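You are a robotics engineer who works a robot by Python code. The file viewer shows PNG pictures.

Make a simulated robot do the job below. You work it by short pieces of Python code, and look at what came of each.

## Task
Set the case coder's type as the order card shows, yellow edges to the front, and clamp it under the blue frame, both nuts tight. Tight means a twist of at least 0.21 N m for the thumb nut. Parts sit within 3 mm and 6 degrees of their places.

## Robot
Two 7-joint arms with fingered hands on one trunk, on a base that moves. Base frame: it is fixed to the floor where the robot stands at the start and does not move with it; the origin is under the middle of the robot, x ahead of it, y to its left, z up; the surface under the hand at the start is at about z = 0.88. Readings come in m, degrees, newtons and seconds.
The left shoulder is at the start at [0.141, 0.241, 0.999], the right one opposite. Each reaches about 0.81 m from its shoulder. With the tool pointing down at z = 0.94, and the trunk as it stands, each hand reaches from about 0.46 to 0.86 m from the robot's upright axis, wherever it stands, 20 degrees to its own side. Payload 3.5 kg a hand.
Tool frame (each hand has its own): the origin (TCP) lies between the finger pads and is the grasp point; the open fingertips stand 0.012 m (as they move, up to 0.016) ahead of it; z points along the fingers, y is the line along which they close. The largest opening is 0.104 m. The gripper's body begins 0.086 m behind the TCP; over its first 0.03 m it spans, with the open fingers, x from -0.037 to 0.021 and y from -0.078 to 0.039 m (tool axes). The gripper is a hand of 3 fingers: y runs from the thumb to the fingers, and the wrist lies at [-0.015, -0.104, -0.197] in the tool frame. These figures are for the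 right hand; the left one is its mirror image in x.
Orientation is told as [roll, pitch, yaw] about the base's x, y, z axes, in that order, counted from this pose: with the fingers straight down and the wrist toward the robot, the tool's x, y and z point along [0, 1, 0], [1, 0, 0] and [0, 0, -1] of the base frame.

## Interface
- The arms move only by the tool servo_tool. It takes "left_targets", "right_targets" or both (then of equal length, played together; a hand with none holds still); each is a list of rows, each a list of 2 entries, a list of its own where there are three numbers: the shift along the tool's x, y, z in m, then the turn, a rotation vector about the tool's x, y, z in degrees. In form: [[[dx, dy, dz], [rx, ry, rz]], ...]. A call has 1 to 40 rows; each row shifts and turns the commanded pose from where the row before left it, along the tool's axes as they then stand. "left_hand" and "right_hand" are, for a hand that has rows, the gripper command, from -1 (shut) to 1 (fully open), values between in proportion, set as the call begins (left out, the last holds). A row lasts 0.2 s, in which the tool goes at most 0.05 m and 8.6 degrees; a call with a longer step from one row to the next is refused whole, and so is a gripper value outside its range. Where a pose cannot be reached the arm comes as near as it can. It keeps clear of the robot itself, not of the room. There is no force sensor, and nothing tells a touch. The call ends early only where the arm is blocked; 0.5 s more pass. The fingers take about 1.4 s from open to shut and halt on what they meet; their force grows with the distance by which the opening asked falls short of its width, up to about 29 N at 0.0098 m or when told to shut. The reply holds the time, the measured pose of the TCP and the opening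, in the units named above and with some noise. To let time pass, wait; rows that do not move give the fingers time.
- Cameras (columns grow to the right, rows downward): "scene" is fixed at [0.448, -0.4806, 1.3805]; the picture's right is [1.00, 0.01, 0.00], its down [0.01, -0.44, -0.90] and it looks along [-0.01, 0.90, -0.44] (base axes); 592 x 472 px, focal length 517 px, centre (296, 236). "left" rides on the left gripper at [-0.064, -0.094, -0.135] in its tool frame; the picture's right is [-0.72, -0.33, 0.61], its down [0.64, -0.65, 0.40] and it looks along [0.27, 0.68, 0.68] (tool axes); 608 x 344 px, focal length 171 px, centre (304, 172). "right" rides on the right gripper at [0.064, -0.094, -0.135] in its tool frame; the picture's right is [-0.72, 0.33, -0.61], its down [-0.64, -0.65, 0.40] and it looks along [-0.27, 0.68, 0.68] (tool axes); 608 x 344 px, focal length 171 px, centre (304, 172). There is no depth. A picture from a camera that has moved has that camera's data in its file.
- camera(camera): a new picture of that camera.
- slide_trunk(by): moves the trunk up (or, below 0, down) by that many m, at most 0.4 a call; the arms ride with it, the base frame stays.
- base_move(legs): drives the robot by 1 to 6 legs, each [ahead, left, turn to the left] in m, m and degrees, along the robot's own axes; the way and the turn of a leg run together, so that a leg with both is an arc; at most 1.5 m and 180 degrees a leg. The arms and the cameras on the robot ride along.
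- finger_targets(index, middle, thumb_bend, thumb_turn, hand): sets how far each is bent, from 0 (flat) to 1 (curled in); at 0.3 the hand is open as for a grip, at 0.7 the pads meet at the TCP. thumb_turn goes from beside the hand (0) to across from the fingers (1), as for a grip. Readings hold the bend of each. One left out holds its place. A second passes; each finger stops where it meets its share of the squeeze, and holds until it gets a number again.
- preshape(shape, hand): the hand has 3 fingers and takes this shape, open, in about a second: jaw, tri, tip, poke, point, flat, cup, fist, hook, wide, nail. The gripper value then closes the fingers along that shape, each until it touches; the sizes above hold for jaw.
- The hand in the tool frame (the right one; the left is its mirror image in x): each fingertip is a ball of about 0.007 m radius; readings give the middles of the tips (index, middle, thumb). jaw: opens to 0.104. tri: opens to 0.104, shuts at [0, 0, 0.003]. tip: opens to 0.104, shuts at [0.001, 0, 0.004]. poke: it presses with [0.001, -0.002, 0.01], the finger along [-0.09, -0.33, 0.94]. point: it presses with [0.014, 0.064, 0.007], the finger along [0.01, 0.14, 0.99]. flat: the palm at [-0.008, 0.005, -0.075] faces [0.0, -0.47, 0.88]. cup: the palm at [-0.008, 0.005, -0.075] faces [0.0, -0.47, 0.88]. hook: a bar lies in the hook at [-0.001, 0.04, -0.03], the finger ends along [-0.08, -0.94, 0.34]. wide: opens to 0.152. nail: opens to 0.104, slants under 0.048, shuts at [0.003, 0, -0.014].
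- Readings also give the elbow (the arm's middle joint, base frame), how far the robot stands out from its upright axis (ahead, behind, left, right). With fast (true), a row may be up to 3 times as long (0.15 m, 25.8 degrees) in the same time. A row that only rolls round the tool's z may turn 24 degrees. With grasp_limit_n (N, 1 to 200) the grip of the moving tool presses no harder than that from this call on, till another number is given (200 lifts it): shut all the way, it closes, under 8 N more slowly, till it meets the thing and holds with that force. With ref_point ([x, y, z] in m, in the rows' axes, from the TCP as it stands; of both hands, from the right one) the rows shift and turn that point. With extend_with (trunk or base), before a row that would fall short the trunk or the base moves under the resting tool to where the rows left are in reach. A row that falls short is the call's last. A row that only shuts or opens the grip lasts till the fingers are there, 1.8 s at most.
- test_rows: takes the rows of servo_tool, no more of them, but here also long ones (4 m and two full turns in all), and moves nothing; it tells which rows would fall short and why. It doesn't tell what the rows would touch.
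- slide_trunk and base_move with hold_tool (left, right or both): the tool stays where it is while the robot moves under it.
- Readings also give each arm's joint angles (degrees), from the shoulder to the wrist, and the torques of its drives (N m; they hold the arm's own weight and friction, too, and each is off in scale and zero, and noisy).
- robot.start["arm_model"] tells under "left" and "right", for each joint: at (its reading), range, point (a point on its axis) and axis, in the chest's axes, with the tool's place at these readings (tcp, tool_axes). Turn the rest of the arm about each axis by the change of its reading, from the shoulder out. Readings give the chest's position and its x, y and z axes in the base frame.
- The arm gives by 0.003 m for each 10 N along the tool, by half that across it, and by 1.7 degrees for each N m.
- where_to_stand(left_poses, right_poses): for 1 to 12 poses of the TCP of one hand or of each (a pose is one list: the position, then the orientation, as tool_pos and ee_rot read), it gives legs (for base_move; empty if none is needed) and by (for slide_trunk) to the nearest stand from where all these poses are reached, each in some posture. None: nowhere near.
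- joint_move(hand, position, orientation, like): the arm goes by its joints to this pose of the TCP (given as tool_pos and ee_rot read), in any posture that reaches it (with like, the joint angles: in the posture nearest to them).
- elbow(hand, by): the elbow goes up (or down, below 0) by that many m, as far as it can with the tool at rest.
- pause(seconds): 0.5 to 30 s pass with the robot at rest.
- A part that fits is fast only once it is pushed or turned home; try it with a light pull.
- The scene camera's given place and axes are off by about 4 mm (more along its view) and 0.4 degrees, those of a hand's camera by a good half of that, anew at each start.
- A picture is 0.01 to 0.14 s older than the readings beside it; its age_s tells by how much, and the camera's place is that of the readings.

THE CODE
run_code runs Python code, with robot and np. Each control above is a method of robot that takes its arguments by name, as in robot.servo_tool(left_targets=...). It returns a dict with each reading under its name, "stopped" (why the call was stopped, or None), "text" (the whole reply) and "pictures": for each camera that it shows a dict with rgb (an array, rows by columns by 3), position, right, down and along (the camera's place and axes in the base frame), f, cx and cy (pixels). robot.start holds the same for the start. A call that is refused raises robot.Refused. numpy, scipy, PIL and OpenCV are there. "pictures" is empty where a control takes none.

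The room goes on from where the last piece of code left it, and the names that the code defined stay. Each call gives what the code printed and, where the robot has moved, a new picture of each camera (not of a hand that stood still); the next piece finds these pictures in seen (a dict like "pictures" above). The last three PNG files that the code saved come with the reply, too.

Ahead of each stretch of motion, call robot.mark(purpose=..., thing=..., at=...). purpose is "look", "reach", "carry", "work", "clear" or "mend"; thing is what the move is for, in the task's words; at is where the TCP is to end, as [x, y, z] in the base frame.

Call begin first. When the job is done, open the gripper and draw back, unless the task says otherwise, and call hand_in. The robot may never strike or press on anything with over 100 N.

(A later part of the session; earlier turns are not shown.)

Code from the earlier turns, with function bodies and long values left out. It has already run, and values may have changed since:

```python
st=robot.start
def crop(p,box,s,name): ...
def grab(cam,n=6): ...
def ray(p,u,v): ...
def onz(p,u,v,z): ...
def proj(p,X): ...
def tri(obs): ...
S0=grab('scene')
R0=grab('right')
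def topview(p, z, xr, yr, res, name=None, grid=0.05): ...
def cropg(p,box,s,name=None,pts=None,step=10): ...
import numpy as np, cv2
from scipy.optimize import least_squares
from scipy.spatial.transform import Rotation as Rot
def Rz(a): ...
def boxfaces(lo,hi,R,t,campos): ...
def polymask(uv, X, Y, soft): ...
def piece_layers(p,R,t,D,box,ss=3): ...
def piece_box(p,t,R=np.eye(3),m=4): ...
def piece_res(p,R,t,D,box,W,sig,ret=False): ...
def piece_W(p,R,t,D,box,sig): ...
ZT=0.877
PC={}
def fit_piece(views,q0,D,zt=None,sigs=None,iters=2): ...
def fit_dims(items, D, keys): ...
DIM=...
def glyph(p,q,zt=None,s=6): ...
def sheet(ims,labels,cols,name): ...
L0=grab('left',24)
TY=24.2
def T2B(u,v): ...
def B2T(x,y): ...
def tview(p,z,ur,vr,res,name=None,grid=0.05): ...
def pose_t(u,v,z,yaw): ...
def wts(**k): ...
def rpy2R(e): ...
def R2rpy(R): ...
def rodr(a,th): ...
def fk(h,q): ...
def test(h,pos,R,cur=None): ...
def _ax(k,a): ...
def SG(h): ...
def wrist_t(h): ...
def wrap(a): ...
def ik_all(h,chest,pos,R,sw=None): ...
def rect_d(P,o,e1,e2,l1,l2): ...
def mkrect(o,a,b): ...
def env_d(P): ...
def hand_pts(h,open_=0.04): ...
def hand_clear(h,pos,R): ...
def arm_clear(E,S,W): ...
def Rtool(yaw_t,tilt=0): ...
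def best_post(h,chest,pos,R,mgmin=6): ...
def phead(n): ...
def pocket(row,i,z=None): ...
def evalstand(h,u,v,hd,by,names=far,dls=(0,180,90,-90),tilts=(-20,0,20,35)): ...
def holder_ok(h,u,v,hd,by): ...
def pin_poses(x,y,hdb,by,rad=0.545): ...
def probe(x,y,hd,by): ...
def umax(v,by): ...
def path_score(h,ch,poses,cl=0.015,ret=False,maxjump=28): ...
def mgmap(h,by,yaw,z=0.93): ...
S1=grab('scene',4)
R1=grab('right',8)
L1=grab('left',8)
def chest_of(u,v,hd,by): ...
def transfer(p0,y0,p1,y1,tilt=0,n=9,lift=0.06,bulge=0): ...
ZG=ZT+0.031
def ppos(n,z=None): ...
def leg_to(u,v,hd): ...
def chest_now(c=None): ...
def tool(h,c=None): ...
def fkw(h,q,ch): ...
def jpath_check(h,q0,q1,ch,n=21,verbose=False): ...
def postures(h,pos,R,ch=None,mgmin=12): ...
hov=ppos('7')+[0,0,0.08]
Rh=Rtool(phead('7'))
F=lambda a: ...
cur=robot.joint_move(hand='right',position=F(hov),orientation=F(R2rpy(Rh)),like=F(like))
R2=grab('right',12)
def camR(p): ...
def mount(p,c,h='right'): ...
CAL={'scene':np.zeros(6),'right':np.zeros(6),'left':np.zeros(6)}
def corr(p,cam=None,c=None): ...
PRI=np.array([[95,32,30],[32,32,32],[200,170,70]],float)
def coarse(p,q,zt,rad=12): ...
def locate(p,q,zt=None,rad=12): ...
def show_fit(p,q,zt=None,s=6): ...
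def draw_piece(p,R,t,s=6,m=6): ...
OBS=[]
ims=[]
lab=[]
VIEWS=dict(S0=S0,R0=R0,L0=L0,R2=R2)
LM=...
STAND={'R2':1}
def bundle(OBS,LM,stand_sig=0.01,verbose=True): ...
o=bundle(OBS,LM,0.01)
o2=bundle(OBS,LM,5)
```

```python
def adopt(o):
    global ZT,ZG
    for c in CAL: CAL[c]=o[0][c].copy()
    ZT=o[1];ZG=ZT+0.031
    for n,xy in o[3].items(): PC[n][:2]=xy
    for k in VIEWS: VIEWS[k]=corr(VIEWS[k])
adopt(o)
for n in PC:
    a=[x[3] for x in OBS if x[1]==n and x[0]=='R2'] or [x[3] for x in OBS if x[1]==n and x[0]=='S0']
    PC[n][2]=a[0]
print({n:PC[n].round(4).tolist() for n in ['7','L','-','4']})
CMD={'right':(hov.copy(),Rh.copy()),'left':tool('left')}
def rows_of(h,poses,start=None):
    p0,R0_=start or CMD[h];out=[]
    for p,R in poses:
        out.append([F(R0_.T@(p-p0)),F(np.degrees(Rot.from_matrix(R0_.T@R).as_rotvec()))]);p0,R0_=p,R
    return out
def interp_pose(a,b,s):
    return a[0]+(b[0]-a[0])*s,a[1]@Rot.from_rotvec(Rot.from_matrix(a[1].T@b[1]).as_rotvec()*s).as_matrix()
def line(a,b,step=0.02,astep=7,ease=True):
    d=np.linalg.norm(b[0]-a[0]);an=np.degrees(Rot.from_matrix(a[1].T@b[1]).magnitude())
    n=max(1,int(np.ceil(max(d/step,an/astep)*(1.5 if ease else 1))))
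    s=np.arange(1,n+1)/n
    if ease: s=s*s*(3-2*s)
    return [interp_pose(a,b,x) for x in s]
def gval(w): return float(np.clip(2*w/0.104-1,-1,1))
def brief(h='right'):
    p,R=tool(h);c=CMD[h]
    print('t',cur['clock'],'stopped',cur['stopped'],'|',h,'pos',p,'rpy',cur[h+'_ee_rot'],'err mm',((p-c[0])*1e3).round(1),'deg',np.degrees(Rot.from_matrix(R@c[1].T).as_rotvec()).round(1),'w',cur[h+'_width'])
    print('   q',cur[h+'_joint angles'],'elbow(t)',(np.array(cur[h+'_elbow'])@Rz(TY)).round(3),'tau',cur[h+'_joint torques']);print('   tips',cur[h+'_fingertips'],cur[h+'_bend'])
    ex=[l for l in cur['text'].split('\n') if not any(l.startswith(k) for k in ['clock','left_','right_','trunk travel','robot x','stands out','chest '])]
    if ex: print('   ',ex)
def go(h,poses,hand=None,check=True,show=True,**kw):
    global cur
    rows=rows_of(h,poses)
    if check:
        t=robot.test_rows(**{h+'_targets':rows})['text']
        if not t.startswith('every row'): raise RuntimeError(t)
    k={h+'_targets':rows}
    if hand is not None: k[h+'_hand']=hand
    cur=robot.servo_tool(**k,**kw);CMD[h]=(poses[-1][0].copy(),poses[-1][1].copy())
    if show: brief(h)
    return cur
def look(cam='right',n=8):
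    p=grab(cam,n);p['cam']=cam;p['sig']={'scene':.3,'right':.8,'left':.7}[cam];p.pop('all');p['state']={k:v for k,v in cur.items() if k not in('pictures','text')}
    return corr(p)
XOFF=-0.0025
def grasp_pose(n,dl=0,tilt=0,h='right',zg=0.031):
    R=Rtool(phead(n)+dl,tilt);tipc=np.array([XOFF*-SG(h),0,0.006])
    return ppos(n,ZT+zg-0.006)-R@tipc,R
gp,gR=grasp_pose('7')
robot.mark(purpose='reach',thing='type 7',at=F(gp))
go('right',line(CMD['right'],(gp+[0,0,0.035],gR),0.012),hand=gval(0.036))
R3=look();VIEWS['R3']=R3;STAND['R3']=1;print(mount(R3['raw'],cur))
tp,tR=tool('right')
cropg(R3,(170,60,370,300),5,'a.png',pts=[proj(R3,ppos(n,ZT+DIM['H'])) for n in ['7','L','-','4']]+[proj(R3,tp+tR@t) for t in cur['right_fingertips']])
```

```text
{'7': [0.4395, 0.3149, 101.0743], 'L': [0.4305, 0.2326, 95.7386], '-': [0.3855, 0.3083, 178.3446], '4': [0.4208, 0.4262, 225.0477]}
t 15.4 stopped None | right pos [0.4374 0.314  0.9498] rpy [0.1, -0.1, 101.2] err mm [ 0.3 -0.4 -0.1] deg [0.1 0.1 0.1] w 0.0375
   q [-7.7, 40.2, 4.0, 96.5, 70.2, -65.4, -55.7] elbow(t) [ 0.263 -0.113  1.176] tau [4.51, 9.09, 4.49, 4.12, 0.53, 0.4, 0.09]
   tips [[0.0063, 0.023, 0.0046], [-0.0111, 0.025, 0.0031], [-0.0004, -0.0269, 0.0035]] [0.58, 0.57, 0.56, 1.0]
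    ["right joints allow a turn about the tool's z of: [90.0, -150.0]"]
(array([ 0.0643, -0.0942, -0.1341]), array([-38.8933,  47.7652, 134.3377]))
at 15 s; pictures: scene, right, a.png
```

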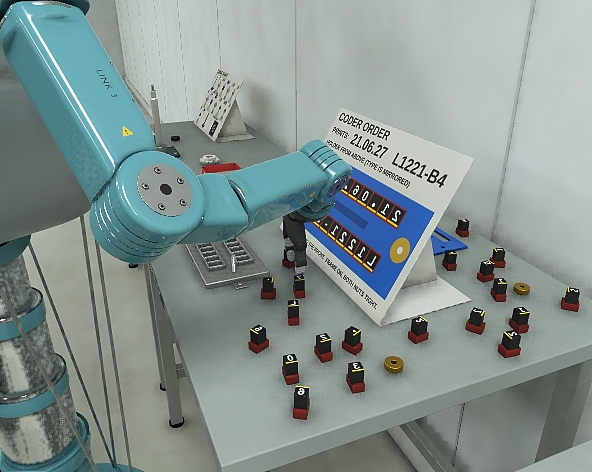

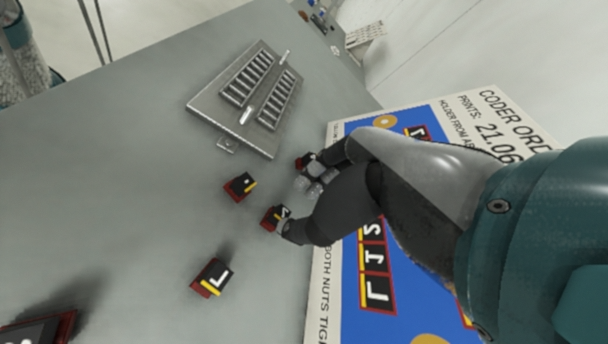

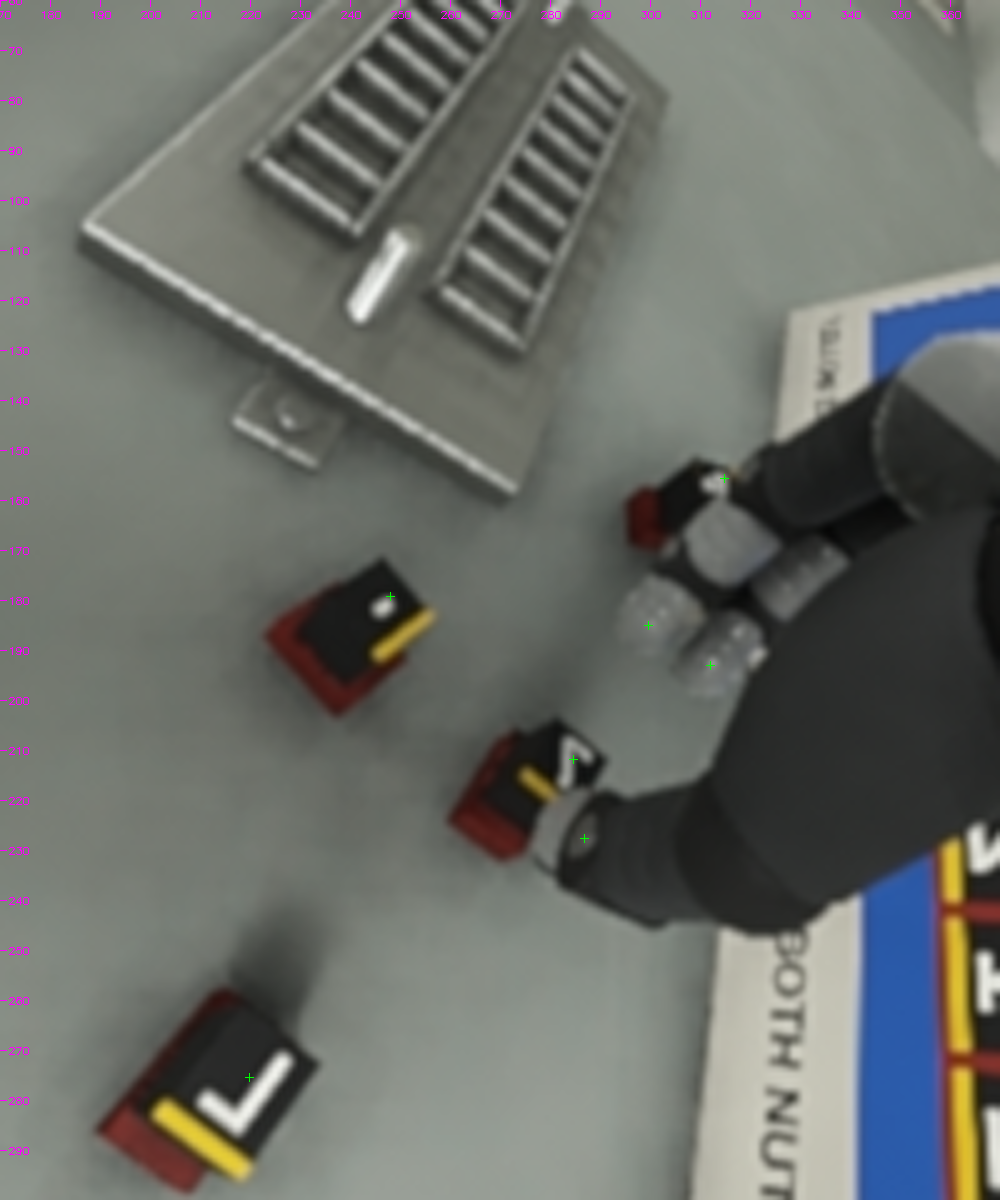

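```python
l=robot.camera(camera='left')['pictures']['left'];print(l['position'],l['along'],'|',seen.keys())
print(cur['left_tool_pos'],cur['left_ee_rot'],mount(l,cur,'left'),mount(L0,st,'left'))
print(seen['right']['position'],R3['raw']['position'],seen['right']['along'],R3['raw']['along'])
ch=chest_now();print('fk',fkw('right',cur['right_joint angles'],ch)[0],CMD['right'][0])
items=[]
for p,n in [(VIEWS['R2'],'7'),(VIEWS['R2'],'L'),(VIEWS['R2'],'-'),(R3,'L'),(R3,'-')]:
    q,e=locate(p,PC[n],rad=0);items.append([p,q]);print(n,q,(q-PC[n])[:2]*1e3,e)
for it in range(4):
    DIM=fit_dims(items,DIM,list(DIM))
    for x in items: x[1],e=fit_piece([x[0]],x[1],DIM,iters=1)
    print({k:round(v*1e3,2) for k,v in DIM.items()},round(e,1))
ims=[show_fit(p,q,s=9) for p,q in items]
for p,q in items:
    t=np.array([q[0],q[1],ZT]);b=piece_box(p,t,Rz(q[2]),6);W=piece_W(p,Rz(q[2]),t,DIM,b,p['sig'])
    M,I,C=piece_res(p,Rz(q[2]),t,DIM,b,W,p['sig'],True);ims.append(cv2.resize(np.uint8(np.clip(128+2*(I-M),0,255)),None,fx=9,fy=9,interpolation=cv2.INTER_NEAREST))
sheet(ims,['']*10,5,'b.png')
```

```text
[-0.1703  0.6455  1.7011] [ 0.2156  0.7009 -0.6798] | dict_keys(['scene', 'right', 'left'])
[-0.1613, 0.7582, 1.5656] [-0.1, 0.2, 51.3] (array([-0.0637, -0.0941, -0.1351]), array([ -39.0982,  -47.908 , -134.306 ])) (array([-0.0641, -0.0941, -0.1358]), array([ -38.868 ,  -48.0078, -134.3325]))
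[0.3929 0.2089 1.0838] [0.3929 0.2089 1.0838] [ 0.1302  0.7229 -0.6786] [ 0.1302  0.7229 -0.6786]
fk [0.4361 0.3149 0.95  ] [0.4371 0.3144 0.9499]
7 [  0.4393   0.3152 101.0477] [-0.2192  0.2525] 4.645835680496769
L [ 0.4302  0.2327 96.1663] [-0.2518  0.0758] 8.192925733724598
- [  0.3853   0.3083 178.2253] [-0.1622 -0.0144] 4.067104469752243
L [ 0.4304  0.2309 96.2774] [-0.1442 -1.7537] 8.532548688072204
- [  0.386    0.3055 178.8185] [ 0.4801 -2.7932] 5.093348709763167
{'bl': np.float64(25.32), 'bw': np.float64(16.61), 'bh': np.float64(16.71), 'sl': np.float64(16.99), 'sw': np.float64(16.76), 'H': np.float64(35.0), 'yw': np.float64(2.35)} 3.3
{'bl': np.float64(25.27), 'bw': np.float64(16.46), 'bh': np.float64(16.95), 'sl': np.float64(17.12), 'sw': np.float64(16.67), 'H': np.float64(35.06), 'yw': np.float64(2.35)} 3.3
{'bl': np.float64(25.3), 'bw': np.float64(16.43), 'bh': np.float64(16.96), 'sl': np.float64(17.19), 'sw': np.float64(16.66), 'H': np.float64(35.07), 'yw': np.float64(2.33)} 3.4
{'bl': np.float64(25.34), 'bw': np.float64(16.41), 'bh': np.float64(16.96), 'sl': np.float64(17.24), 'sw': np.float64(16.67), 'H': np.float64(35.05), 'yw': np.float64(2.32)} 3.5
at 15 s; pictures: none, as the robot has not moved
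```

View /workdir/runs/start0/b.png

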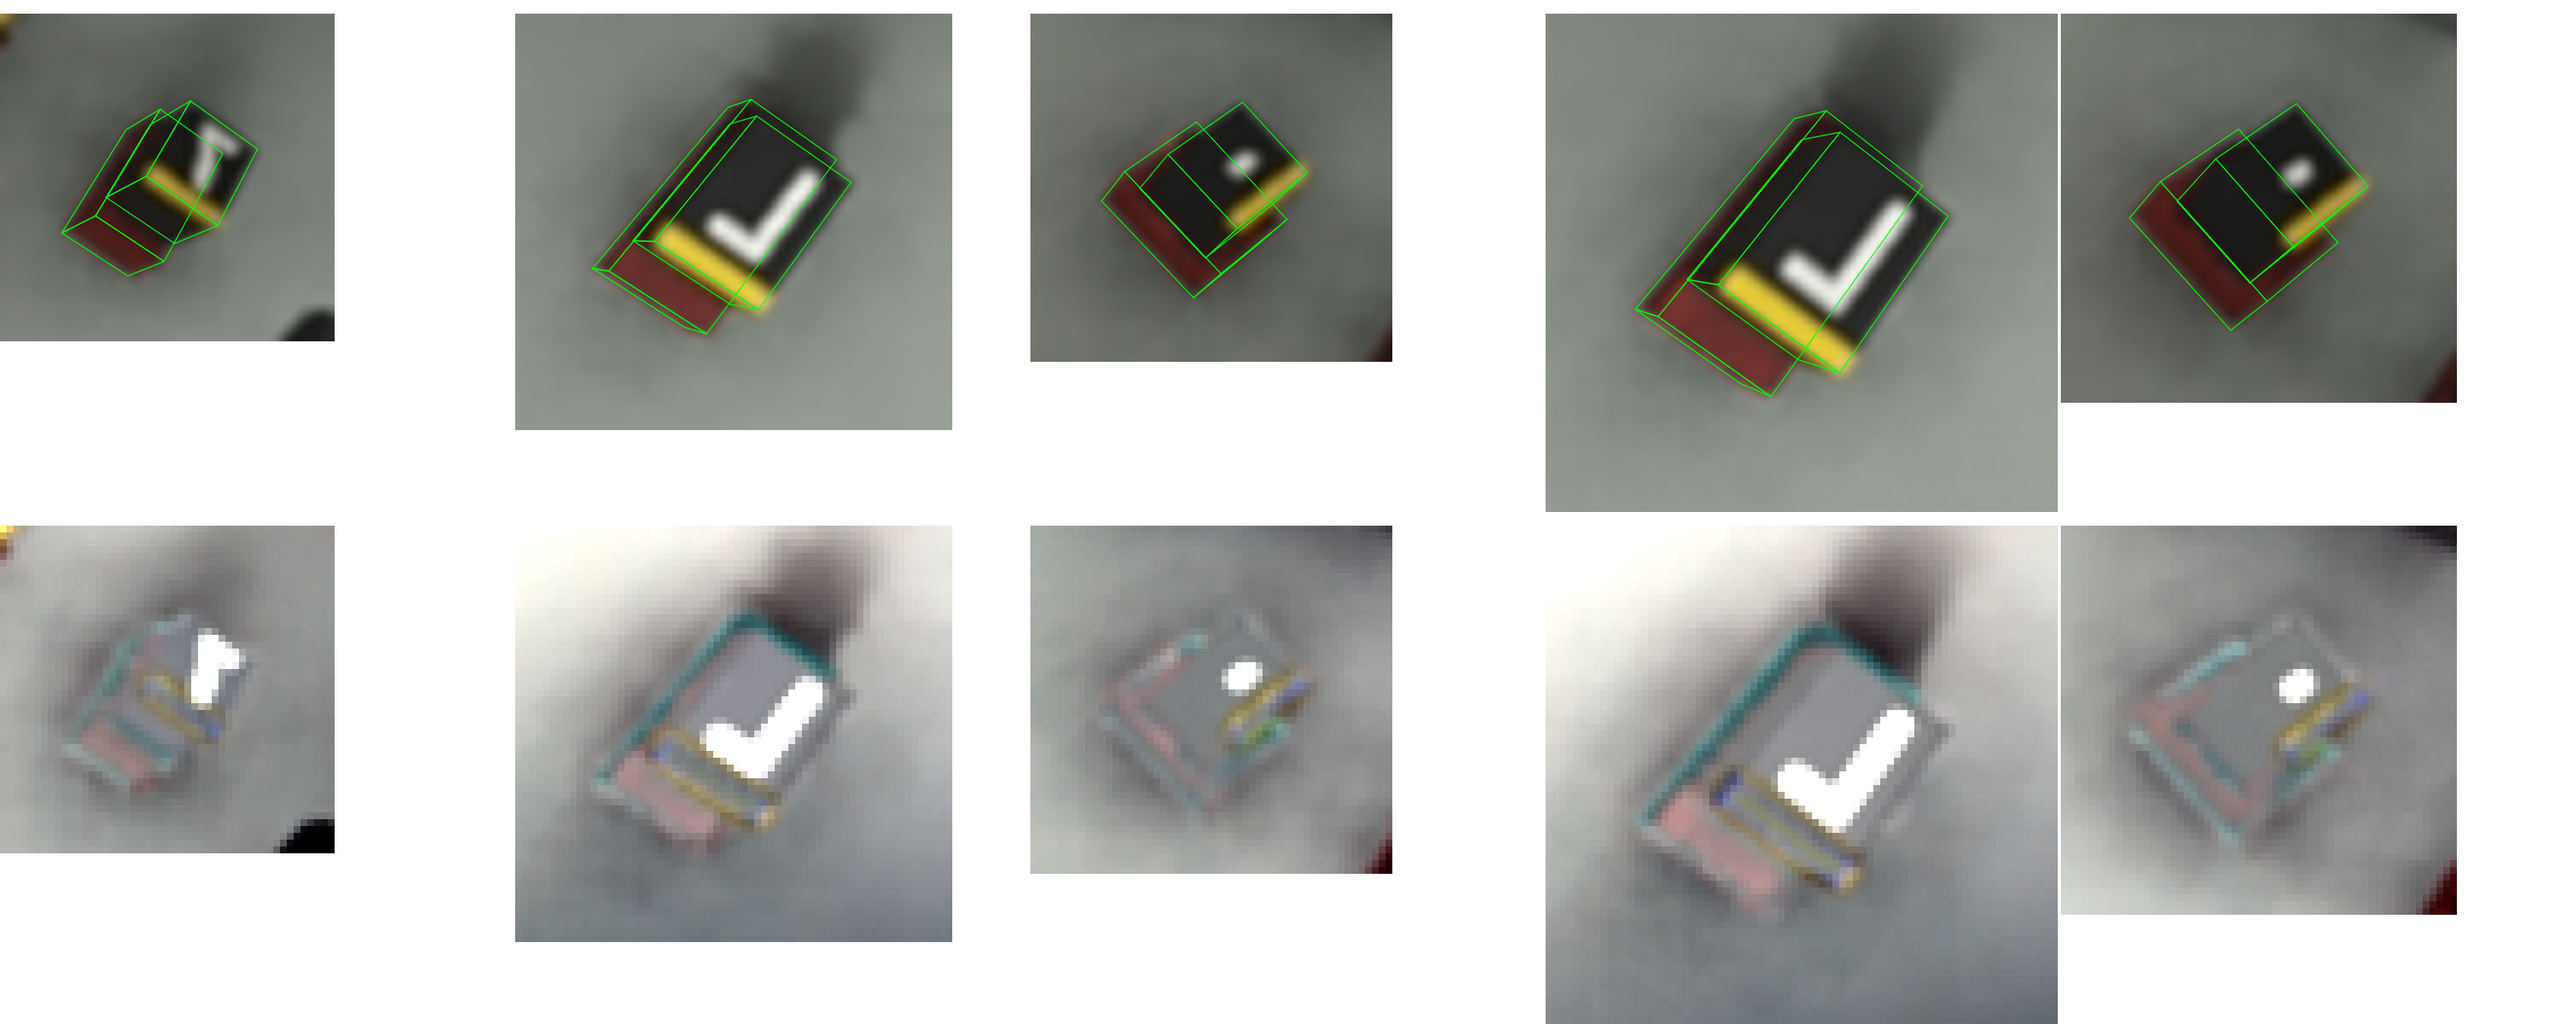

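```python
def piece_layers(p,R,t,D,box,ss=3):
    x0,y0,x1,y1=box
    X,Y=np.meshgrid(x0+(np.arange((x1-x0)*ss,dtype=np.float32)+.5)/ss,y0+(np.arange((y1-y0)*ss,dtype=np.float32)+.5)/ss)
    c=np.array(p['position']);z=np.zeros_like(X)
    pm=lambda V:polymask(proj(p,V).astype(np.float32),X,Y,1/ss)
    fb=boxfaces([-D['bl']/2,-D['bw']/2,0],[D['bl']/2,D['bw']/2,D['bh']],R,t,c)
    fs=boxfaces([-D['sl']/2,-D['sw']/2,D['bh']],[D['sl']/2,D['sw']/2,D['H']],R,t,c)
    fy=boxfaces([-D['sl']/2-D['yp'],-D['sw']/2-.0002,D['H']-D['yh']],[-D['sl']/2+D['yw'],D['sw']/2+.0002,D['H']+0.0003],R,t,c)
    red=[z,z,z]
    for k,V in fb: red[k//2]=red[k//2]+pm(V)
    blk=np.clip(sum(pm(V) for k,V in fs),0,1);yel=np.clip(sum(pm(V) for k,V in fy),0,1)
    g=np.array([[-D['sl']/2+D['yw']+.0005,-0.0055,D['H']],[D['sl']/2-.0012,-0.0055,D['H']],[D['sl']/2-.0012,0.0055,D['H']],[-D['sl']/2+D['yw']+.0005,0.0055,D['H']]])@R.T+t
    blk=np.maximum(blk,yel);red=[r*(1-blk) for r in red]
    out=np.stack([red[0]+red[1]+red[2],np.clip(blk-yel,0,1),yel,pm(g),red[0],red[1]],-1).astype(np.float32)
    return out.reshape(y1-y0,ss,x1-x0,ss,6).mean((1,3))
def piece_res(p,R,t,D,box,W,sig,ret=False):
    Ls=piece_layers(p,R,t,D,box)
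    if sig>0: Ls=cv2.GaussianBlur(Ls,(0,0),sig)
    x0,y0,x1,y1=box;I=p['rgb'][y0:y1,x0:x1].astype(float)
    fg=Ls[...,:3].sum(-1);bg=1-fg
    gx,gy=np.meshgrid(np.linspace(-1,1,x1-x0),np.linspace(-1,1,y1-y0))
    A=np.stack([Ls[...,0],Ls[...,1],Ls[...,2],bg,bg*gx,bg*gy,Ls[...,4],Ls[...,5],bg*gx*gy,bg*gx*gx,bg*gy*gy],-1).reshape(-1,11)
    w=W.reshape(-1,1);prior=np.zeros((11,3));prior[:4]=[[85,28,26],[30,30,30],[205,175,65],[120,125,120]];lam=np.array([.5,.5,1.5,.1,.7,.7,1.2,1.2,.7,.7,.7])
    C=np.linalg.solve((A*w).T@(A*w)+np.diag(lam**2),(A*w).T@(I.reshape(-1,3)*w)+(lam**2)[:,None]*prior)
    M=A@C
    if ret: return M.reshape(I.shape),I,C
    return np.r_[((M-I.reshape(-1,3))*w).ravel(),((C-prior)*lam[:,None]).ravel()]
def piece_W(p,R,t,D,box,sig):
    Ls=piece_layers(p,R,t,D,box)
    near=cv2.dilate((Ls[...,:3].sum(-1)>0.1).astype(np.uint8),cv2.getStructuringElement(cv2.MORPH_ELLIPSE,(7,7)))
    g=cv2.GaussianBlur(Ls[...,3],(0,0),max(sig,0.5));W=near*np.clip(1-2.0*g,0,1)
    if 'mask' in p: W=W*p['mask'][box[1]:box[3],box[0]:box[2]]
    return W
DIM=dict(bl=0.026,bw=0.0172,bh=0.013,sl=0.017,sw=0.017,H=0.035,yw=0.0023,yp=0.0003,yh=0.0012)
VS=VIEWS['S0'];VIEWS['S0']['sig']=.3
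items=[[p,q] for p,q in items]+[[VS,locate(VS,PC[n],rad=0)[0]] for n in ['4','-','7','L','6','2a','.a','0','3','9','2e','2b']]+[[VIEWS['R0'],locate(VIEWS['R0'],PC[n],rad=0)[0]] for n in ['7','L','6']]
for it in range(3):
    DIM=fit_dims(items,DIM,list(DIM))
    for x in items: x[1],e=fit_piece([x[0]],x[1],DIM,iters=1)
    print({k:round(float(v)*1e3,2) for k,v in DIM.items()})
ims=[]
for p,q in items[:5]:
    t=np.array([q[0],q[1],ZT]);b=piece_box(p,t,Rz(q[2]),6);W=piece_W(p,Rz(q[2]),t,DIM,b,p['sig'])
    M,I,C=piece_res(p,Rz(q[2]),t,DIM,b,W,p['sig'],True)
    ims.append(cv2.resize(np.uint8(np.clip(np.r_[I,M,128+2*(I-M)*W[...,None]],0,255)),None,fx=4,fy=4,interpolation=cv2.INTER_CUBIC))
sheet(ims,['']*5,5,'c.png')
```

```text
{'bl': 25.58, 'bw': 17.47, 'bh': 13.01, 'sl': 17.37, 'sw': 16.62, 'H': 34.47, 'yw': 2.34, 'yp': 0.27, 'yh': -0.82}
{'bl': 25.57, 'bw': 17.47, 'bh': 12.96, 'sl': 17.41, 'sw': 16.58, 'H': 34.48, 'yw': 2.34, 'yp': 0.29, 'yh': -1.09}
{'bl': 25.57, 'bw': 17.46, 'bh': 12.96, 'sl': 17.4, 'sw': 16.57, 'H': 34.48, 'yw': 2.32, 'yp': 0.32, 'yh': -0.49}
at 15 s; pictures: c.png
```

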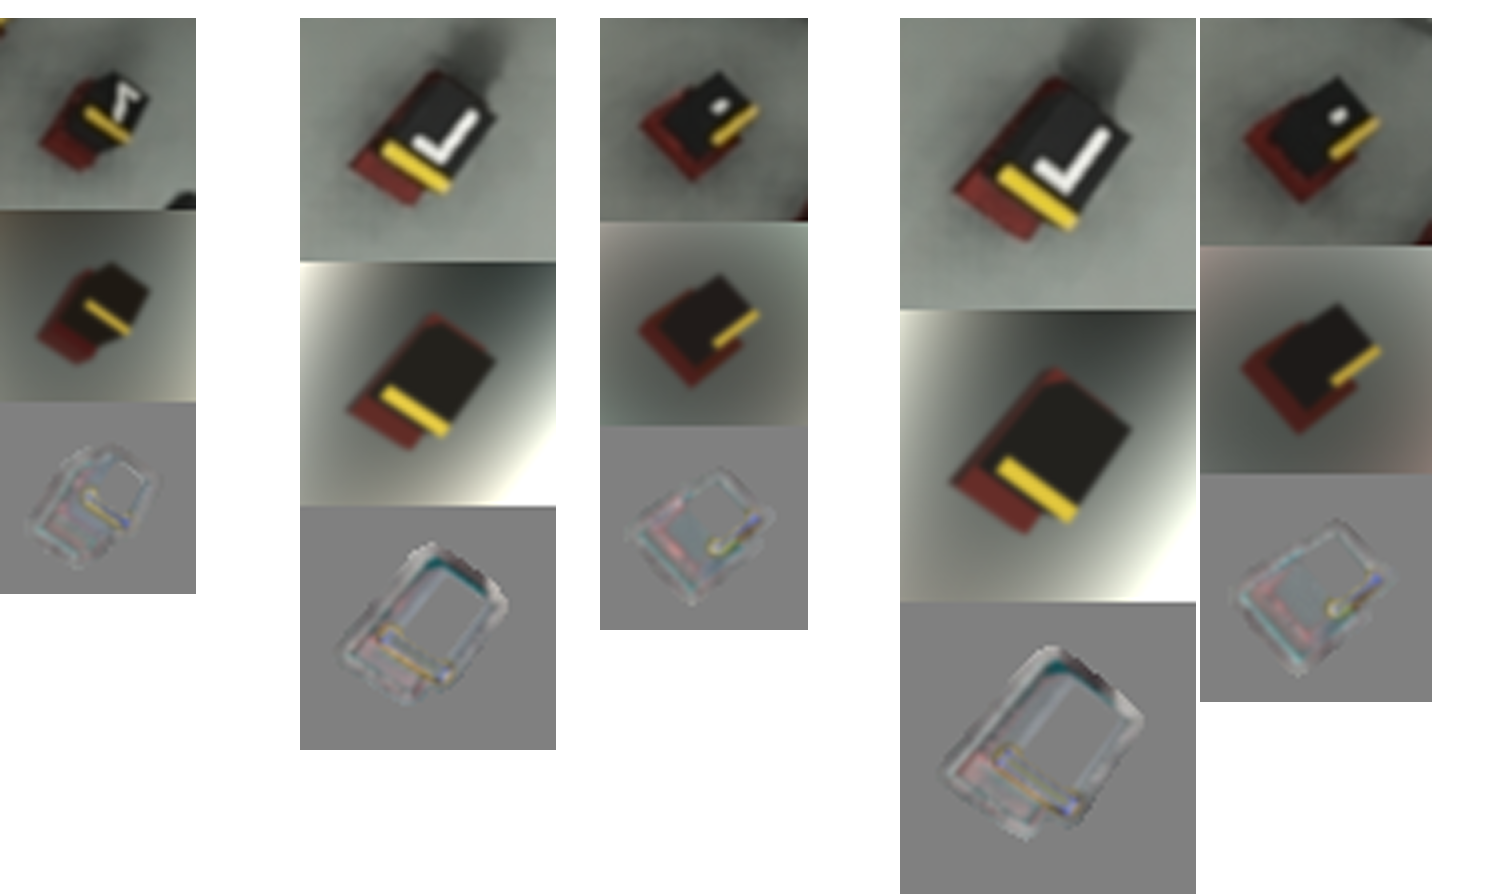

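View /workdir/runs/start0/c.png

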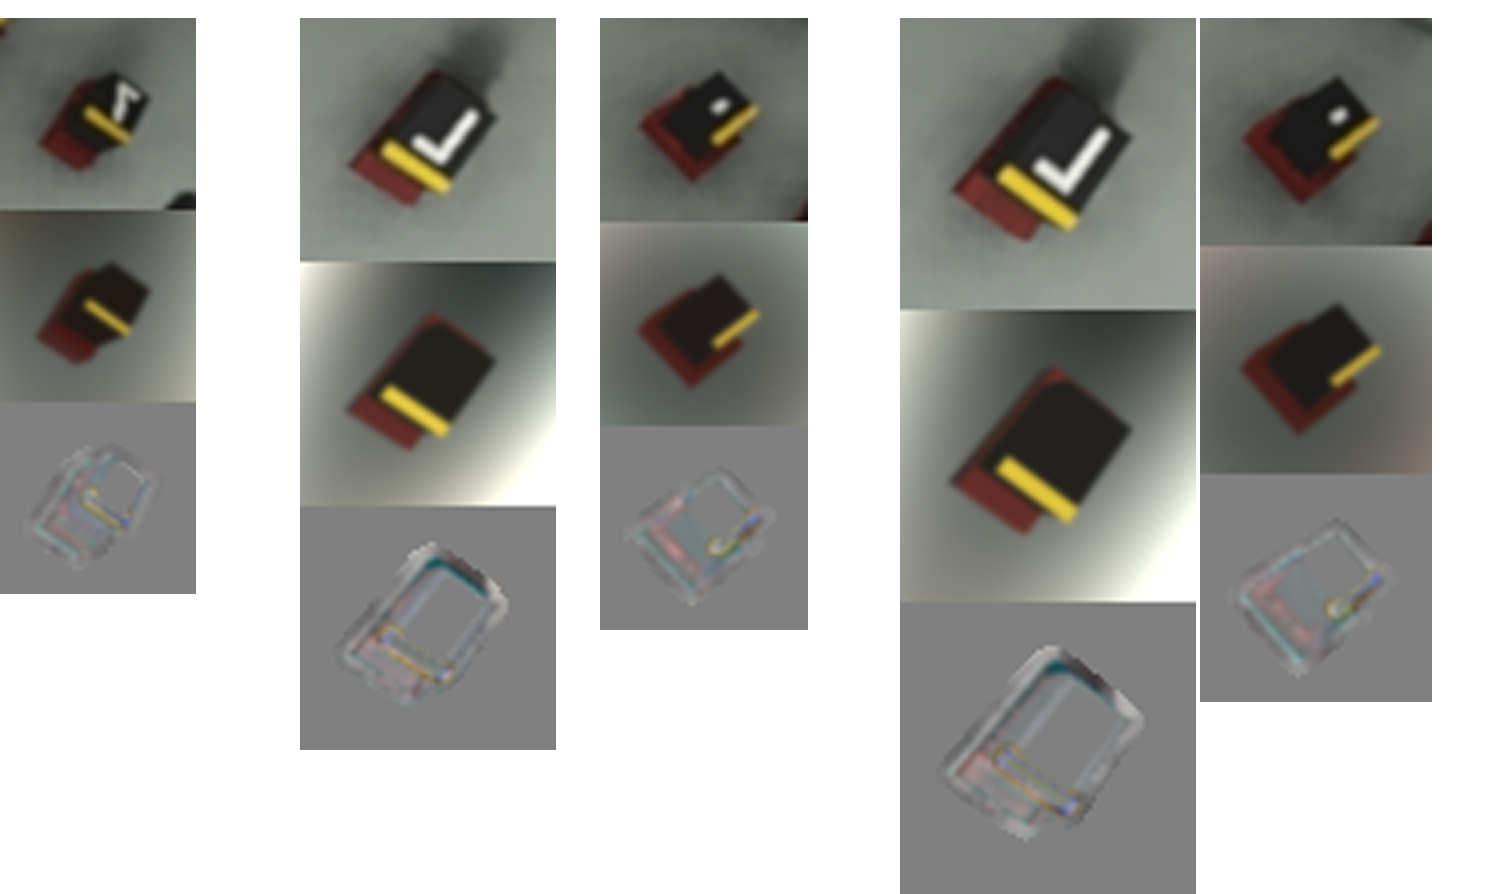

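```python
DIM['yh']=0.0001;DIM={k:float(v) for k,v in DIM.items()}
MNT={'right':(np.array([0.0642,-0.0943,-0.1353]),Rot.from_rotvec(np.radians([-38.9,47.93,134.33])).as_matrix()),
     'left':(np.array([-0.0642,-0.0943,-0.1353]),Rot.from_rotvec(np.radians([-38.9,-47.93,-134.33])).as_matrix())}
def fuse(p,h,reading=None,cmd=None):
    raw=p.get('raw',p);R=camR(raw);U,_,Vt=np.linalg.svd(R);R=U@Vt;mt,mR=MNT[h]
    tR=R@mR.T;L=[((raw['position']-tR@mt,tR),0.25)]
    if reading is not None: L.append((reading,1.))
    if cmd is not None: L.append((cmd,1.))
    w=np.array([l[1] for l in L]);w/=w.sum()
    tp=sum(l[0][0]*a for l,a in zip(L,w));tR=Rot.from_matrix([l[0][1] for l in L]).mean(w).as_matrix()
    return withtool(p,h,tp,tR)
def withtool(p,h,tp,tR):
    mt,mR=MNT[h];R=tR@mR
    q={k:p[k] for k in ['rgb','f','cx','cy','sig','state','mask'] if k in p};q.update(cam=h,position=tp+tR@mt,right=R[:,0],down=R[:,1],along=R[:,2],tp=tp,tR=tR)
    return corr(q)
def look(cam='right',n=8,usecmd=True):
    p=grab(cam,n);p['cam']=cam;p['sig']={'scene':.3,'right':.8,'left':.7}[cam];p.pop('all');p['state']={k:v for k,v in cur.items() if k not in('pictures','text')}
    return corr(p) if cam=='scene' else fuse(p,cam,tool(cam),CMD[cam] if usecmd else None)
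VIEWS['R0']=fuse(VIEWS['R0'],'right',tool('right',st));VIEWS['L0']=fuse(VIEWS['L0'],'left',tool('left',st))
VIEWS['R1']=fuse(VIEWS['R1'],'right',(np.array([0.3749,0.0552,1.6988]),rpy2R([.3,-10.6,0])))
VIEWS['R2']=fuse(VIEWS['R2'],'right',(np.array([0.4443,0.3123,0.9881]),rpy2R([-.2,-.1,99.3])),(hov,Rh))
VIEWS['R3']=fuse(VIEWS['R3'],'right',tool('right'),CMD['right'])
OBS=[]
def observe(vn,ns,rad=0,ims=None):
    p=VIEWS[vn]
    for n in ns:
        q,e=locate(p,PC[n],rad=rad);OBS.append((vn,n,proj(p,[q[0],q[1],ZT+.02]),q[2]))
        if ims is not None: ims.append(show_fit(p,q,s=5));print(vn,n,((q-PC[n])*[1e3,1e3,1]).round(1),round(e,1))
for vn,ns in dict(S0=list(PC),R0=['7','L','6','2a','.a','0','3','9','2e','2b','2c','1a','5'],L0=['4','-','7','L','6','2a','.a','0','3','9','2e'],R2=['7','L','-','4'],R3=['L','-']).items(): observe(vn,ns)
LM+=[('R3','hFR',(186.6,105)),('R3','hBR',(272.8,157.8)),('R3','hBL',(303.5,78.5))]
def bundle(OBS,LM,stand_sig=0.01,verbose=True):
    names=sorted({o[1] for o in OBS});lms=sorted({o[1] for o in LM});cams=['scene','right','left'];ns=max(STAND.values())
    vs=sorted({o[0] for o in OBS+LM if VIEWS[o[0]]['cam']!='scene'})
    x0=np.r_[np.concatenate([CAL[c] for c in cams]),ZT*1e3,np.zeros(3*ns),np.zeros(6*len(vs)),np.concatenate([PC[n][:2]*1e3 for n in names]),
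       np.concatenate([tri([(VIEWS[v],*uv) for v,l,uv in LM if l==k])[0]*1e3 for k in lms])]
    def un(x):
        cal={c:x[6*i:6*i+6] for i,c in enumerate(cams)};zt=x[18]*1e-3;so=x[19:19+3*ns].reshape(-1,3);k=19+3*ns
        pv={v:x[k+6*i:k+6*i+6] for i,v in enumerate(vs)};k+=6*len(vs)
        pp={n:x[k+2*i:k+2*i+2]*1e-3 for i,n in enumerate(names)};k+=2*len(names)
        return cal,zt,so,pp,{n:x[k+3*i:k+3*i+3]*1e-3 for i,n in enumerate(lms)},pv
    def f(x):
        cal,zt,so,pp,ll,pv=un(x);V={k:corr(p,None,cal[p['cam']]+pv.get(k,0)) for k,p in VIEWS.items()}
        def pr(v,X):
            if STAND.get(v,0): s=so[STAND[v]-1];X=Rz(s[2]*0.1)@X+[s[0]*1e-3,s[1]*1e-3,0]
            return proj(V[v],X)
        r=[(pr(v,np.r_[pp[n],zt+.02])-uv)/0.2 for v,n,uv,_ in OBS]+[(pr(v,ll[n])-uv)/0.6 for v,n,uv in LM]
        return np.r_[np.concatenate(r),cal['scene']/[4,4,6,.4,.4,.4],cal['right']/[2.2,2.2,3,.25,.25,.25],cal['left']/[2.2,2.2,3,.25,.25,.25],so.ravel()/stand_sig,np.concatenate([pv[v]/[.35,.35,.35,.09,.09,.09] for v in vs])]
    r=least_squares(f,x0,loss='cauchy',f_scale=2.5,x_scale='jac',max_nfev=40);out=un(r.x)
    sd=np.sqrt(np.diag(np.linalg.inv(r.jac.T@r.jac)))
    if verbose:
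        print('cost',r.cost,out[0],'zt',out[1],'stand',out[2]);print('sd',sd[:19+3*ns].round(2))
        e=r.fun[:2*len(OBS)].reshape(-1,2)*.2;e2=r.fun[2*len(OBS):2*len(OBS)+2*len(LM)].reshape(-1,2)*.6
        print([(o[0],o[1],x.round(1).tolist()) for o,x in zip(OBS+LM,np.r_[e,e2]) if np.abs(x).max()>.6]);print('rms',np.median(np.abs(e)))
    return out
o=bundle(OBS,LM);print(o[4],o[5]);adopt(o);print(PC['7'],gp)
```

```text
cost 16.409562150556265 {'scene': array([-2.05  ,  3.5023,  4.638 ,  0.6813, -0.145 ,  0.1938]), 'right': array([ 0.2089,  0.7639, -0.2065, -0.0309,  0.0201, -0.1595]), 'left': array([ 0.6175, -2.0953, -1.9018,  0.0117,  0.0467, -0.0168])} zt 0.8839837105053985 stand [[-0.     -0.     -0.0001]]
sd [1.98 2.31 2.38 0.09 0.15 0.09 1.26 1.1  1.48 0.14 0.13 0.15 1.49 1.52 1.61 0.17 0.16 0.15 2.32 0.01 0.01 0.01]
[('L0', 'hBR', [-0.1, 0.6]), ('R1', 'hBR', [0.7, -0.3]), ('R1', 'cTR', [-0.3, 0.8])]
rms 0.04125176899822236
{'cBL': array([0.3928, 0.5985, 0.8872]), 'cBR': array([0.5707, 0.2147, 0.8865]), 'cTR': array([0.7036, 0.2787, 1.1476]), 'hBL': array([0.2766, 0.6235, 0.8952]), 'hBR': array([0.3813, 0.3795, 0.8959]), 'hFL': array([0.1653, 0.5762, 0.894 ]), 'hFR': array([0.2713, 0.3316, 0.8946])} {'L0': array([ 0.0154, -0.0464, -0.0243,  0.0015,  0.006 , -0.0022]), 'R0': array([ 0.0528, -0.0916, -0.1966, -0.0035, -0.0288,  0.0473]), 'R1': array([ 0.0102,  0.0377,  0.0634, -0.0142,  0.0687, -0.0214]), 'R2': array([-0.0759,  0.1798, -0.1046, -0.0094, -0.0486, -0.0358]), 'R3': array([ 0.0179, -0.1019,  0.2415,  0.0234,  0.0146, -0.0086])}
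[  0.4396   0.3151 101.0743] [0.4371 0.3144 0.9149]
at 15 s; pictures: none, as the robot has not moved
```

```python
HC_=0.0245
def grasp_pose(n,dl=0,tilt=0,h='right',hc=None):
    R=Rtool(phead(n)+dl,tilt);tipc=np.array([XOFF*-SG(h),0,0.004])
    return ppos(n,ZT+(hc or HC_))-R@tipc,R
gp,gR=grasp_pose('7')
robot.mark(purpose='reach',thing='type 7',at=F(gp))
go('right',line(CMD['right'],(gp,gR),0.012))
R4=look()
go('right',[CMD['right']],hand=-1,grasp_limit_n=8,check=False)
R5=look()
def handcrop(p,name=None,s=9,pts=None,box=(255,160,345,250)):
    return cropg(p,box,s,name,pts=pts)
t7=np.r_[PC['7'][:2],ZT]
sheet([handcrop(R4,s=7),handcrop(R5,s=7),draw_piece(R4,Rz(PC['7'][2]),t7,10),draw_piece(R5,Rz(PC['7'][2]),t7,10)],['open','shut','',''],2,'a.png')
```

```text
t 16.9 stopped None | right pos [0.4377 0.3151 0.9102] rpy [0.1, -0.1, 101.2] err mm [ 0.5  0.5 -2.3] deg [0.1 0.1 0.1] w 0.0358
   q [-6.2, 37.5, 1.5, 89.5, 69.9, -62.0, -61.5] elbow(t) [ 0.265 -0.1    1.166] tau [5.57, 8.19, 4.15, 4.04, 0.5, 0.35, 0.04]
   tips [[0.0063, 0.0248, 0.0042], [-0.0122, 0.0254, 0.0045], [-0.0004, -0.0269, 0.0035]] [0.56, 0.56, 0.56, 1.0]
    ["right joints allow a turn about the tool's z of: [80.0, -150.0]"]
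t 18.6 stopped None | right pos [0.4377 0.3151 0.9103] rpy [0.1, -0.1, 101.2] err mm [ 0.5  0.5 -2.2] deg [0.1 0.1 0.1] w 0.0127
   q [-6.2, 37.5, 1.5, 89.5, 69.9, -61.9, -61.5] elbow(t) [ 0.265 -0.1    1.166] tau [5.06, 8.08, 4.38, 4.02, 0.52, 0.29, 0.06]
   tips [[0.0046, 0.0074, 0.0036], [-0.011, 0.0127, 0.0047], [0.0019, -0.0129, 0.0018]] [0.7, 0.65, 0.65, 1.0]
    ["right joints allow a turn about the tool's z of: [80.0, -150.0]"]
at 19 s; pictures: scene, right, a.png
```

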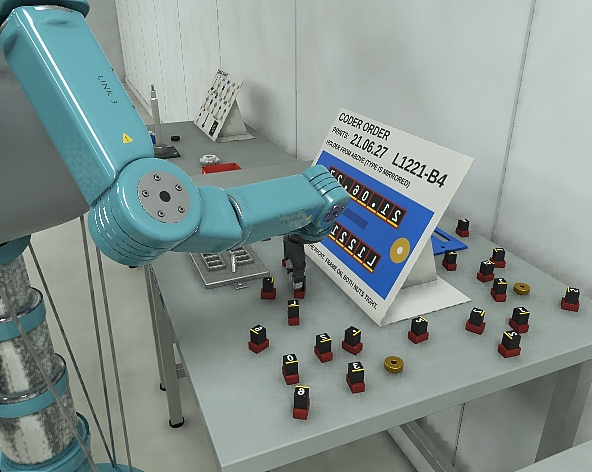

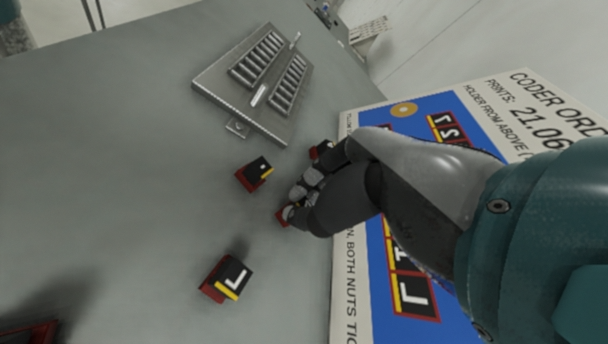

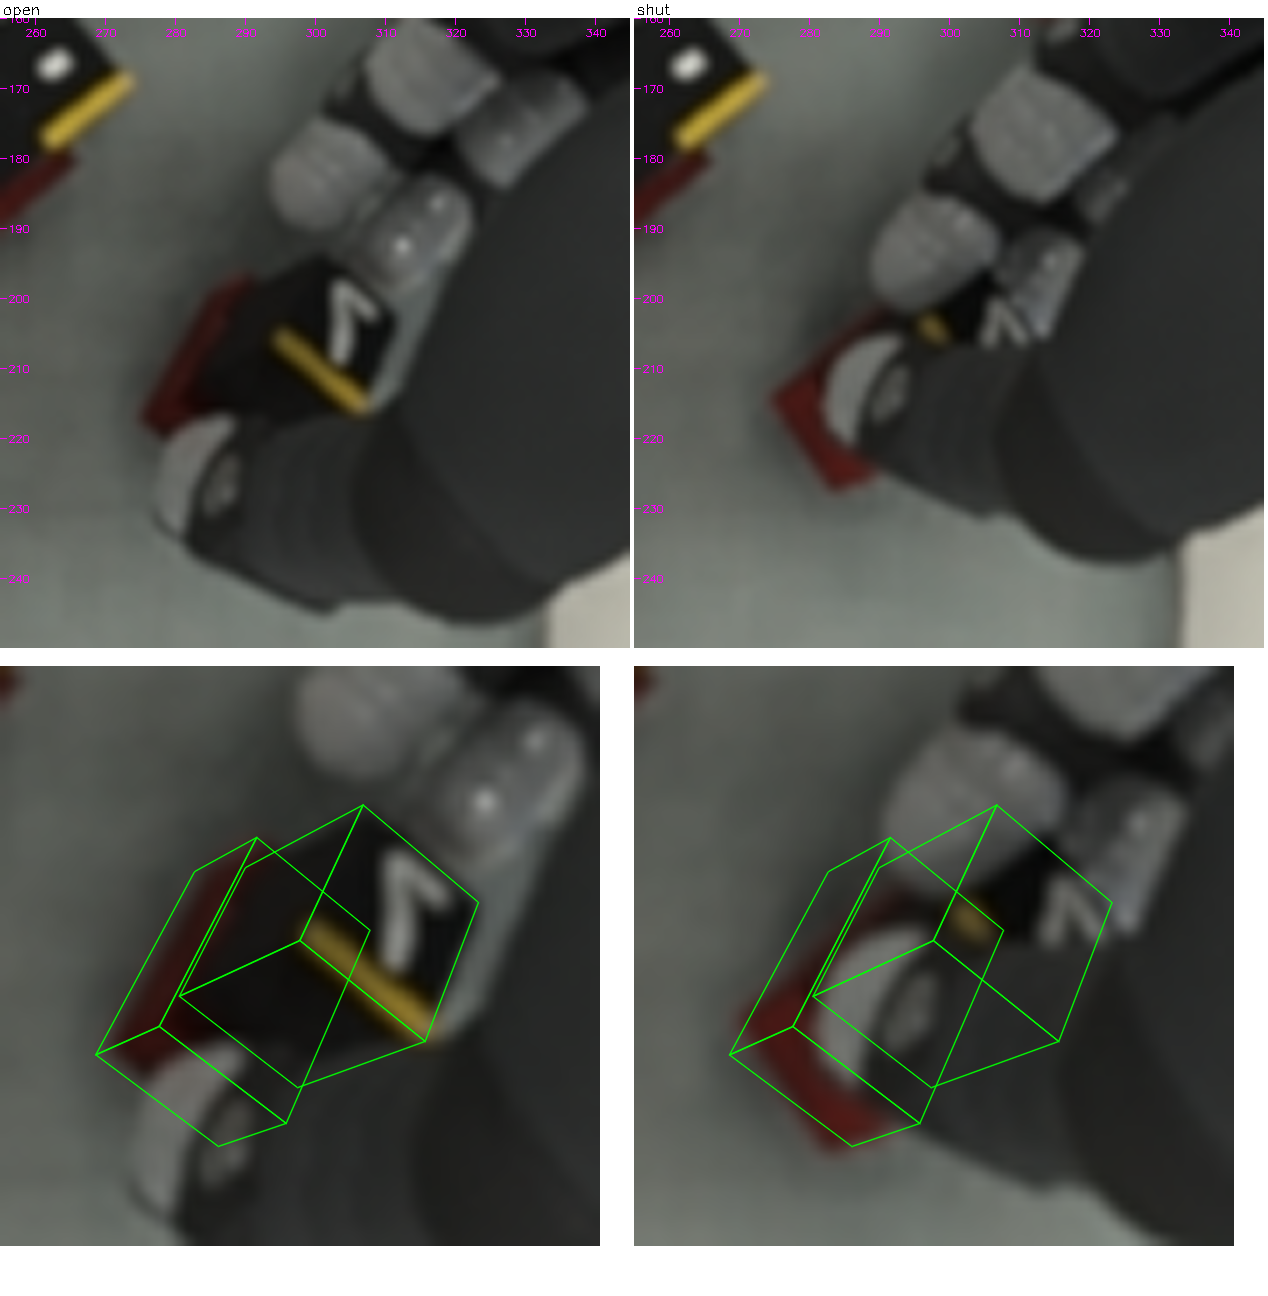

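```python
print(mount(grab('right',1),cur))
robot.mark(purpose='mend',thing='type 7',at=F(gp+[0,0,0.045]))
go('right',[CMD['right']]*2+line(CMD['right'],(gp+[0,0,0.045],gR),0.02),hand=gval(0.04))
cur=robot.preshape(shape='tip',hand='right');brief()
VIEWS['R6']=R6=look();STAND['R6']=1;print(mount(grab('right',1),cur))
ims=[]
for n in ['L','-','7']:
    q,e=locate(R6,PC[n]+([0,0,20] if n=='7' else 0),rad=5);print(n,q,(q-PC[n])*[1e3,1e3,1],e);ims.append(show_fit(R6,q))
sheet(ims+[cropg(R6,(240,120,400,290),4)],['']*4,4,'a.png')
```

```text
(array([ 0.0654, -0.0946, -0.1372]), array([-39.0175,  47.8028, 134.3337]))
t 21.4 stopped None | right pos [0.4368 0.3151 0.9569] rpy [0.0, -0.1, 101.2] err mm [-0.4  0.5 -0.6] deg [0.1 0.  0.1] w 0.0381
   q [-7.9, 41.1, 4.2, 97.8, 70.5, -65.6, -54.5] elbow(t) [ 0.266 -0.117  1.181] tau [5.43, 8.98, 4.53, 3.57, 0.6, 0.25, -0.01]
   tips [[0.0055, 0.027, 0.0041], [-0.0115, 0.0273, 0.004], [-0.0006, -0.0281, 0.0028]] [0.55, 0.55, 0.56, 1.0]
    ["right joints allow a turn about the tool's z of: [90.0, -150.0]"]
t 22.3 stopped None | right pos [0.4369 0.3153 0.9568] rpy [0.1, -0.1, 101.2] err mm [-0.3  0.7 -0.7] deg [0.1 0.1 0.1] w 0.0938
   q [-7.8, 41.1, 4.2, 97.7, 70.6, -65.6, -54.5] elbow(t) [ 0.267 -0.12   1.178] tau [4.9, 8.25, 4.46, 3.92, 0.47, 0.35, 0.08]
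   tips [[0.0, 0.0556, 0.0031], [-0.0094, -0.0039, -0.0449], [-0.0002, -0.0582, 0.0018]] [0.32, 0.92, 0.34, 0.98]
(array([ 0.0637, -0.0947, -0.1341]), array([-38.935 ,  47.7715, 134.267 ]))
L [ 0.4304  0.2328 94.935 ] [-0.2748  0.1221 -0.8036] 4.957350046167702
- [  0.3849   0.3084 177.8871] [-0.4407  0.3864 -0.4575] 2.4064807396068963
7 [ 0.4421  0.315  80.2462] [  2.4715  -0.1087 -20.8281] 3.3883052430784293
at 26 s; pictures: scene, right
```

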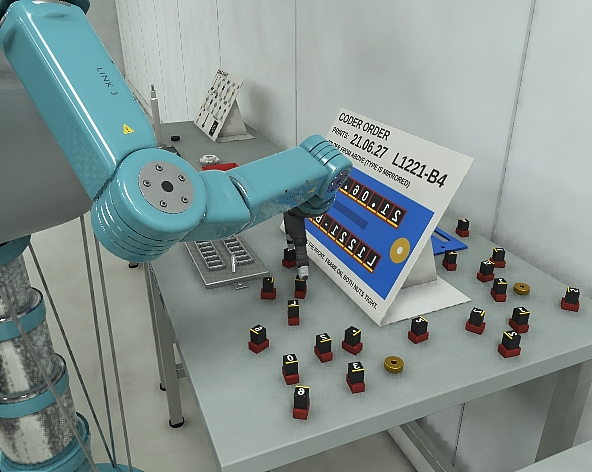

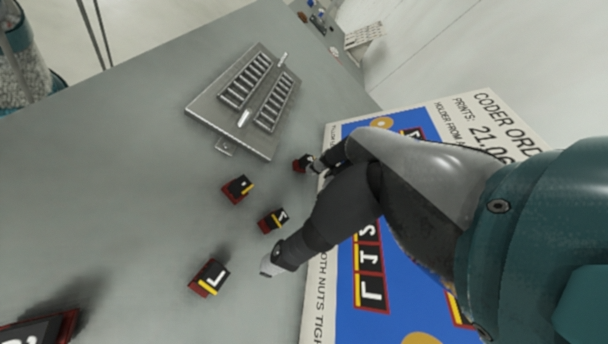

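```python
q7=locate(R6,PC['7']+[0.002,0,-21],rad=0)[0]
def refine_view(p,ns,sp=1.0,sr=0.12,extra=None,verbose=True):
    obs=[]
    for n in ns:
        q,e=locate(p,PC[n],rad=0);obs.append((np.r_[PC[n][:2],ZT+.02],proj(p,[q[0],q[1],ZT+.02]),0.15))
    obs+=extra or []
    def mk(x): return withtool(p,p['cam'],p['tp']+x[:3]*1e-3,Rot.from_rotvec(np.radians(x[3:])).as_matrix()@p['tR'])
    def f(x):
        v=mk(x);return np.r_[np.concatenate([(proj(v,X)-uv)/s for X,uv,s in obs]),x/[sp,sp,sp,sr,sr,sr]]
    r=least_squares(f,np.zeros(6),loss='cauchy',f_scale=3)
    if verbose: print('view shift',r.x.round(2),'sd',np.sqrt(np.diag(np.linalg.inv(r.jac.T@r.jac))).round(2),'res',np.abs(r.fun[:-6]).max().round(1))
    return mk(r.x)
for p,ns in [(VIEWS['R2'],['L','-','4','7']),(VIEWS['R3'],['L','-']),(R4,['L','-']),(R5,['L','-']),(R6,['L','-'])]:
    v=refine_view(p,ns,2.0);print(v['tp'],p.get('state',{}).get('right_tool_pos'))
```

```text
view shift [ 0.02 -0.31 -0.28 -0.01  0.01  0.08] sd [0.21 0.18 0.39 0.11 0.12 0.07] res 0.8
[0.4443 0.3116 0.9879] None
view shift [-0.04  0.45 -0.43 -0.   -0.    0.01] sd [0.17 0.15 0.44 0.12 0.12 0.09] res 0.1
[0.4372 0.3146 0.9492] [0.4374, 0.314, 0.9498]
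view shift [-0.45 -0.61  0.57  0.    0.   -0.02] sd [0.13 0.12 0.33 0.12 0.12 0.09] res 0.1
[0.4369 0.3142 0.912 ] [0.4377, 0.3151, 0.9102]
view shift [-0.45 -0.6   0.44  0.    0.   -0.01] sd [0.13 0.11 0.33 0.12 0.12 0.09] res 0.1
[0.4369 0.3142 0.9119] [0.4377, 0.3151, 0.9103]
view shift [ 0.4  -0.05 -0.62  0.   -0.   -0.  ] sd [0.18 0.16 0.46 0.12 0.12 0.09] res 0.1
[0.4375 0.3149 0.9563] [0.4369, 0.3153, 0.9568]
at 26 s; pictures: none, as the robot has not moved
```

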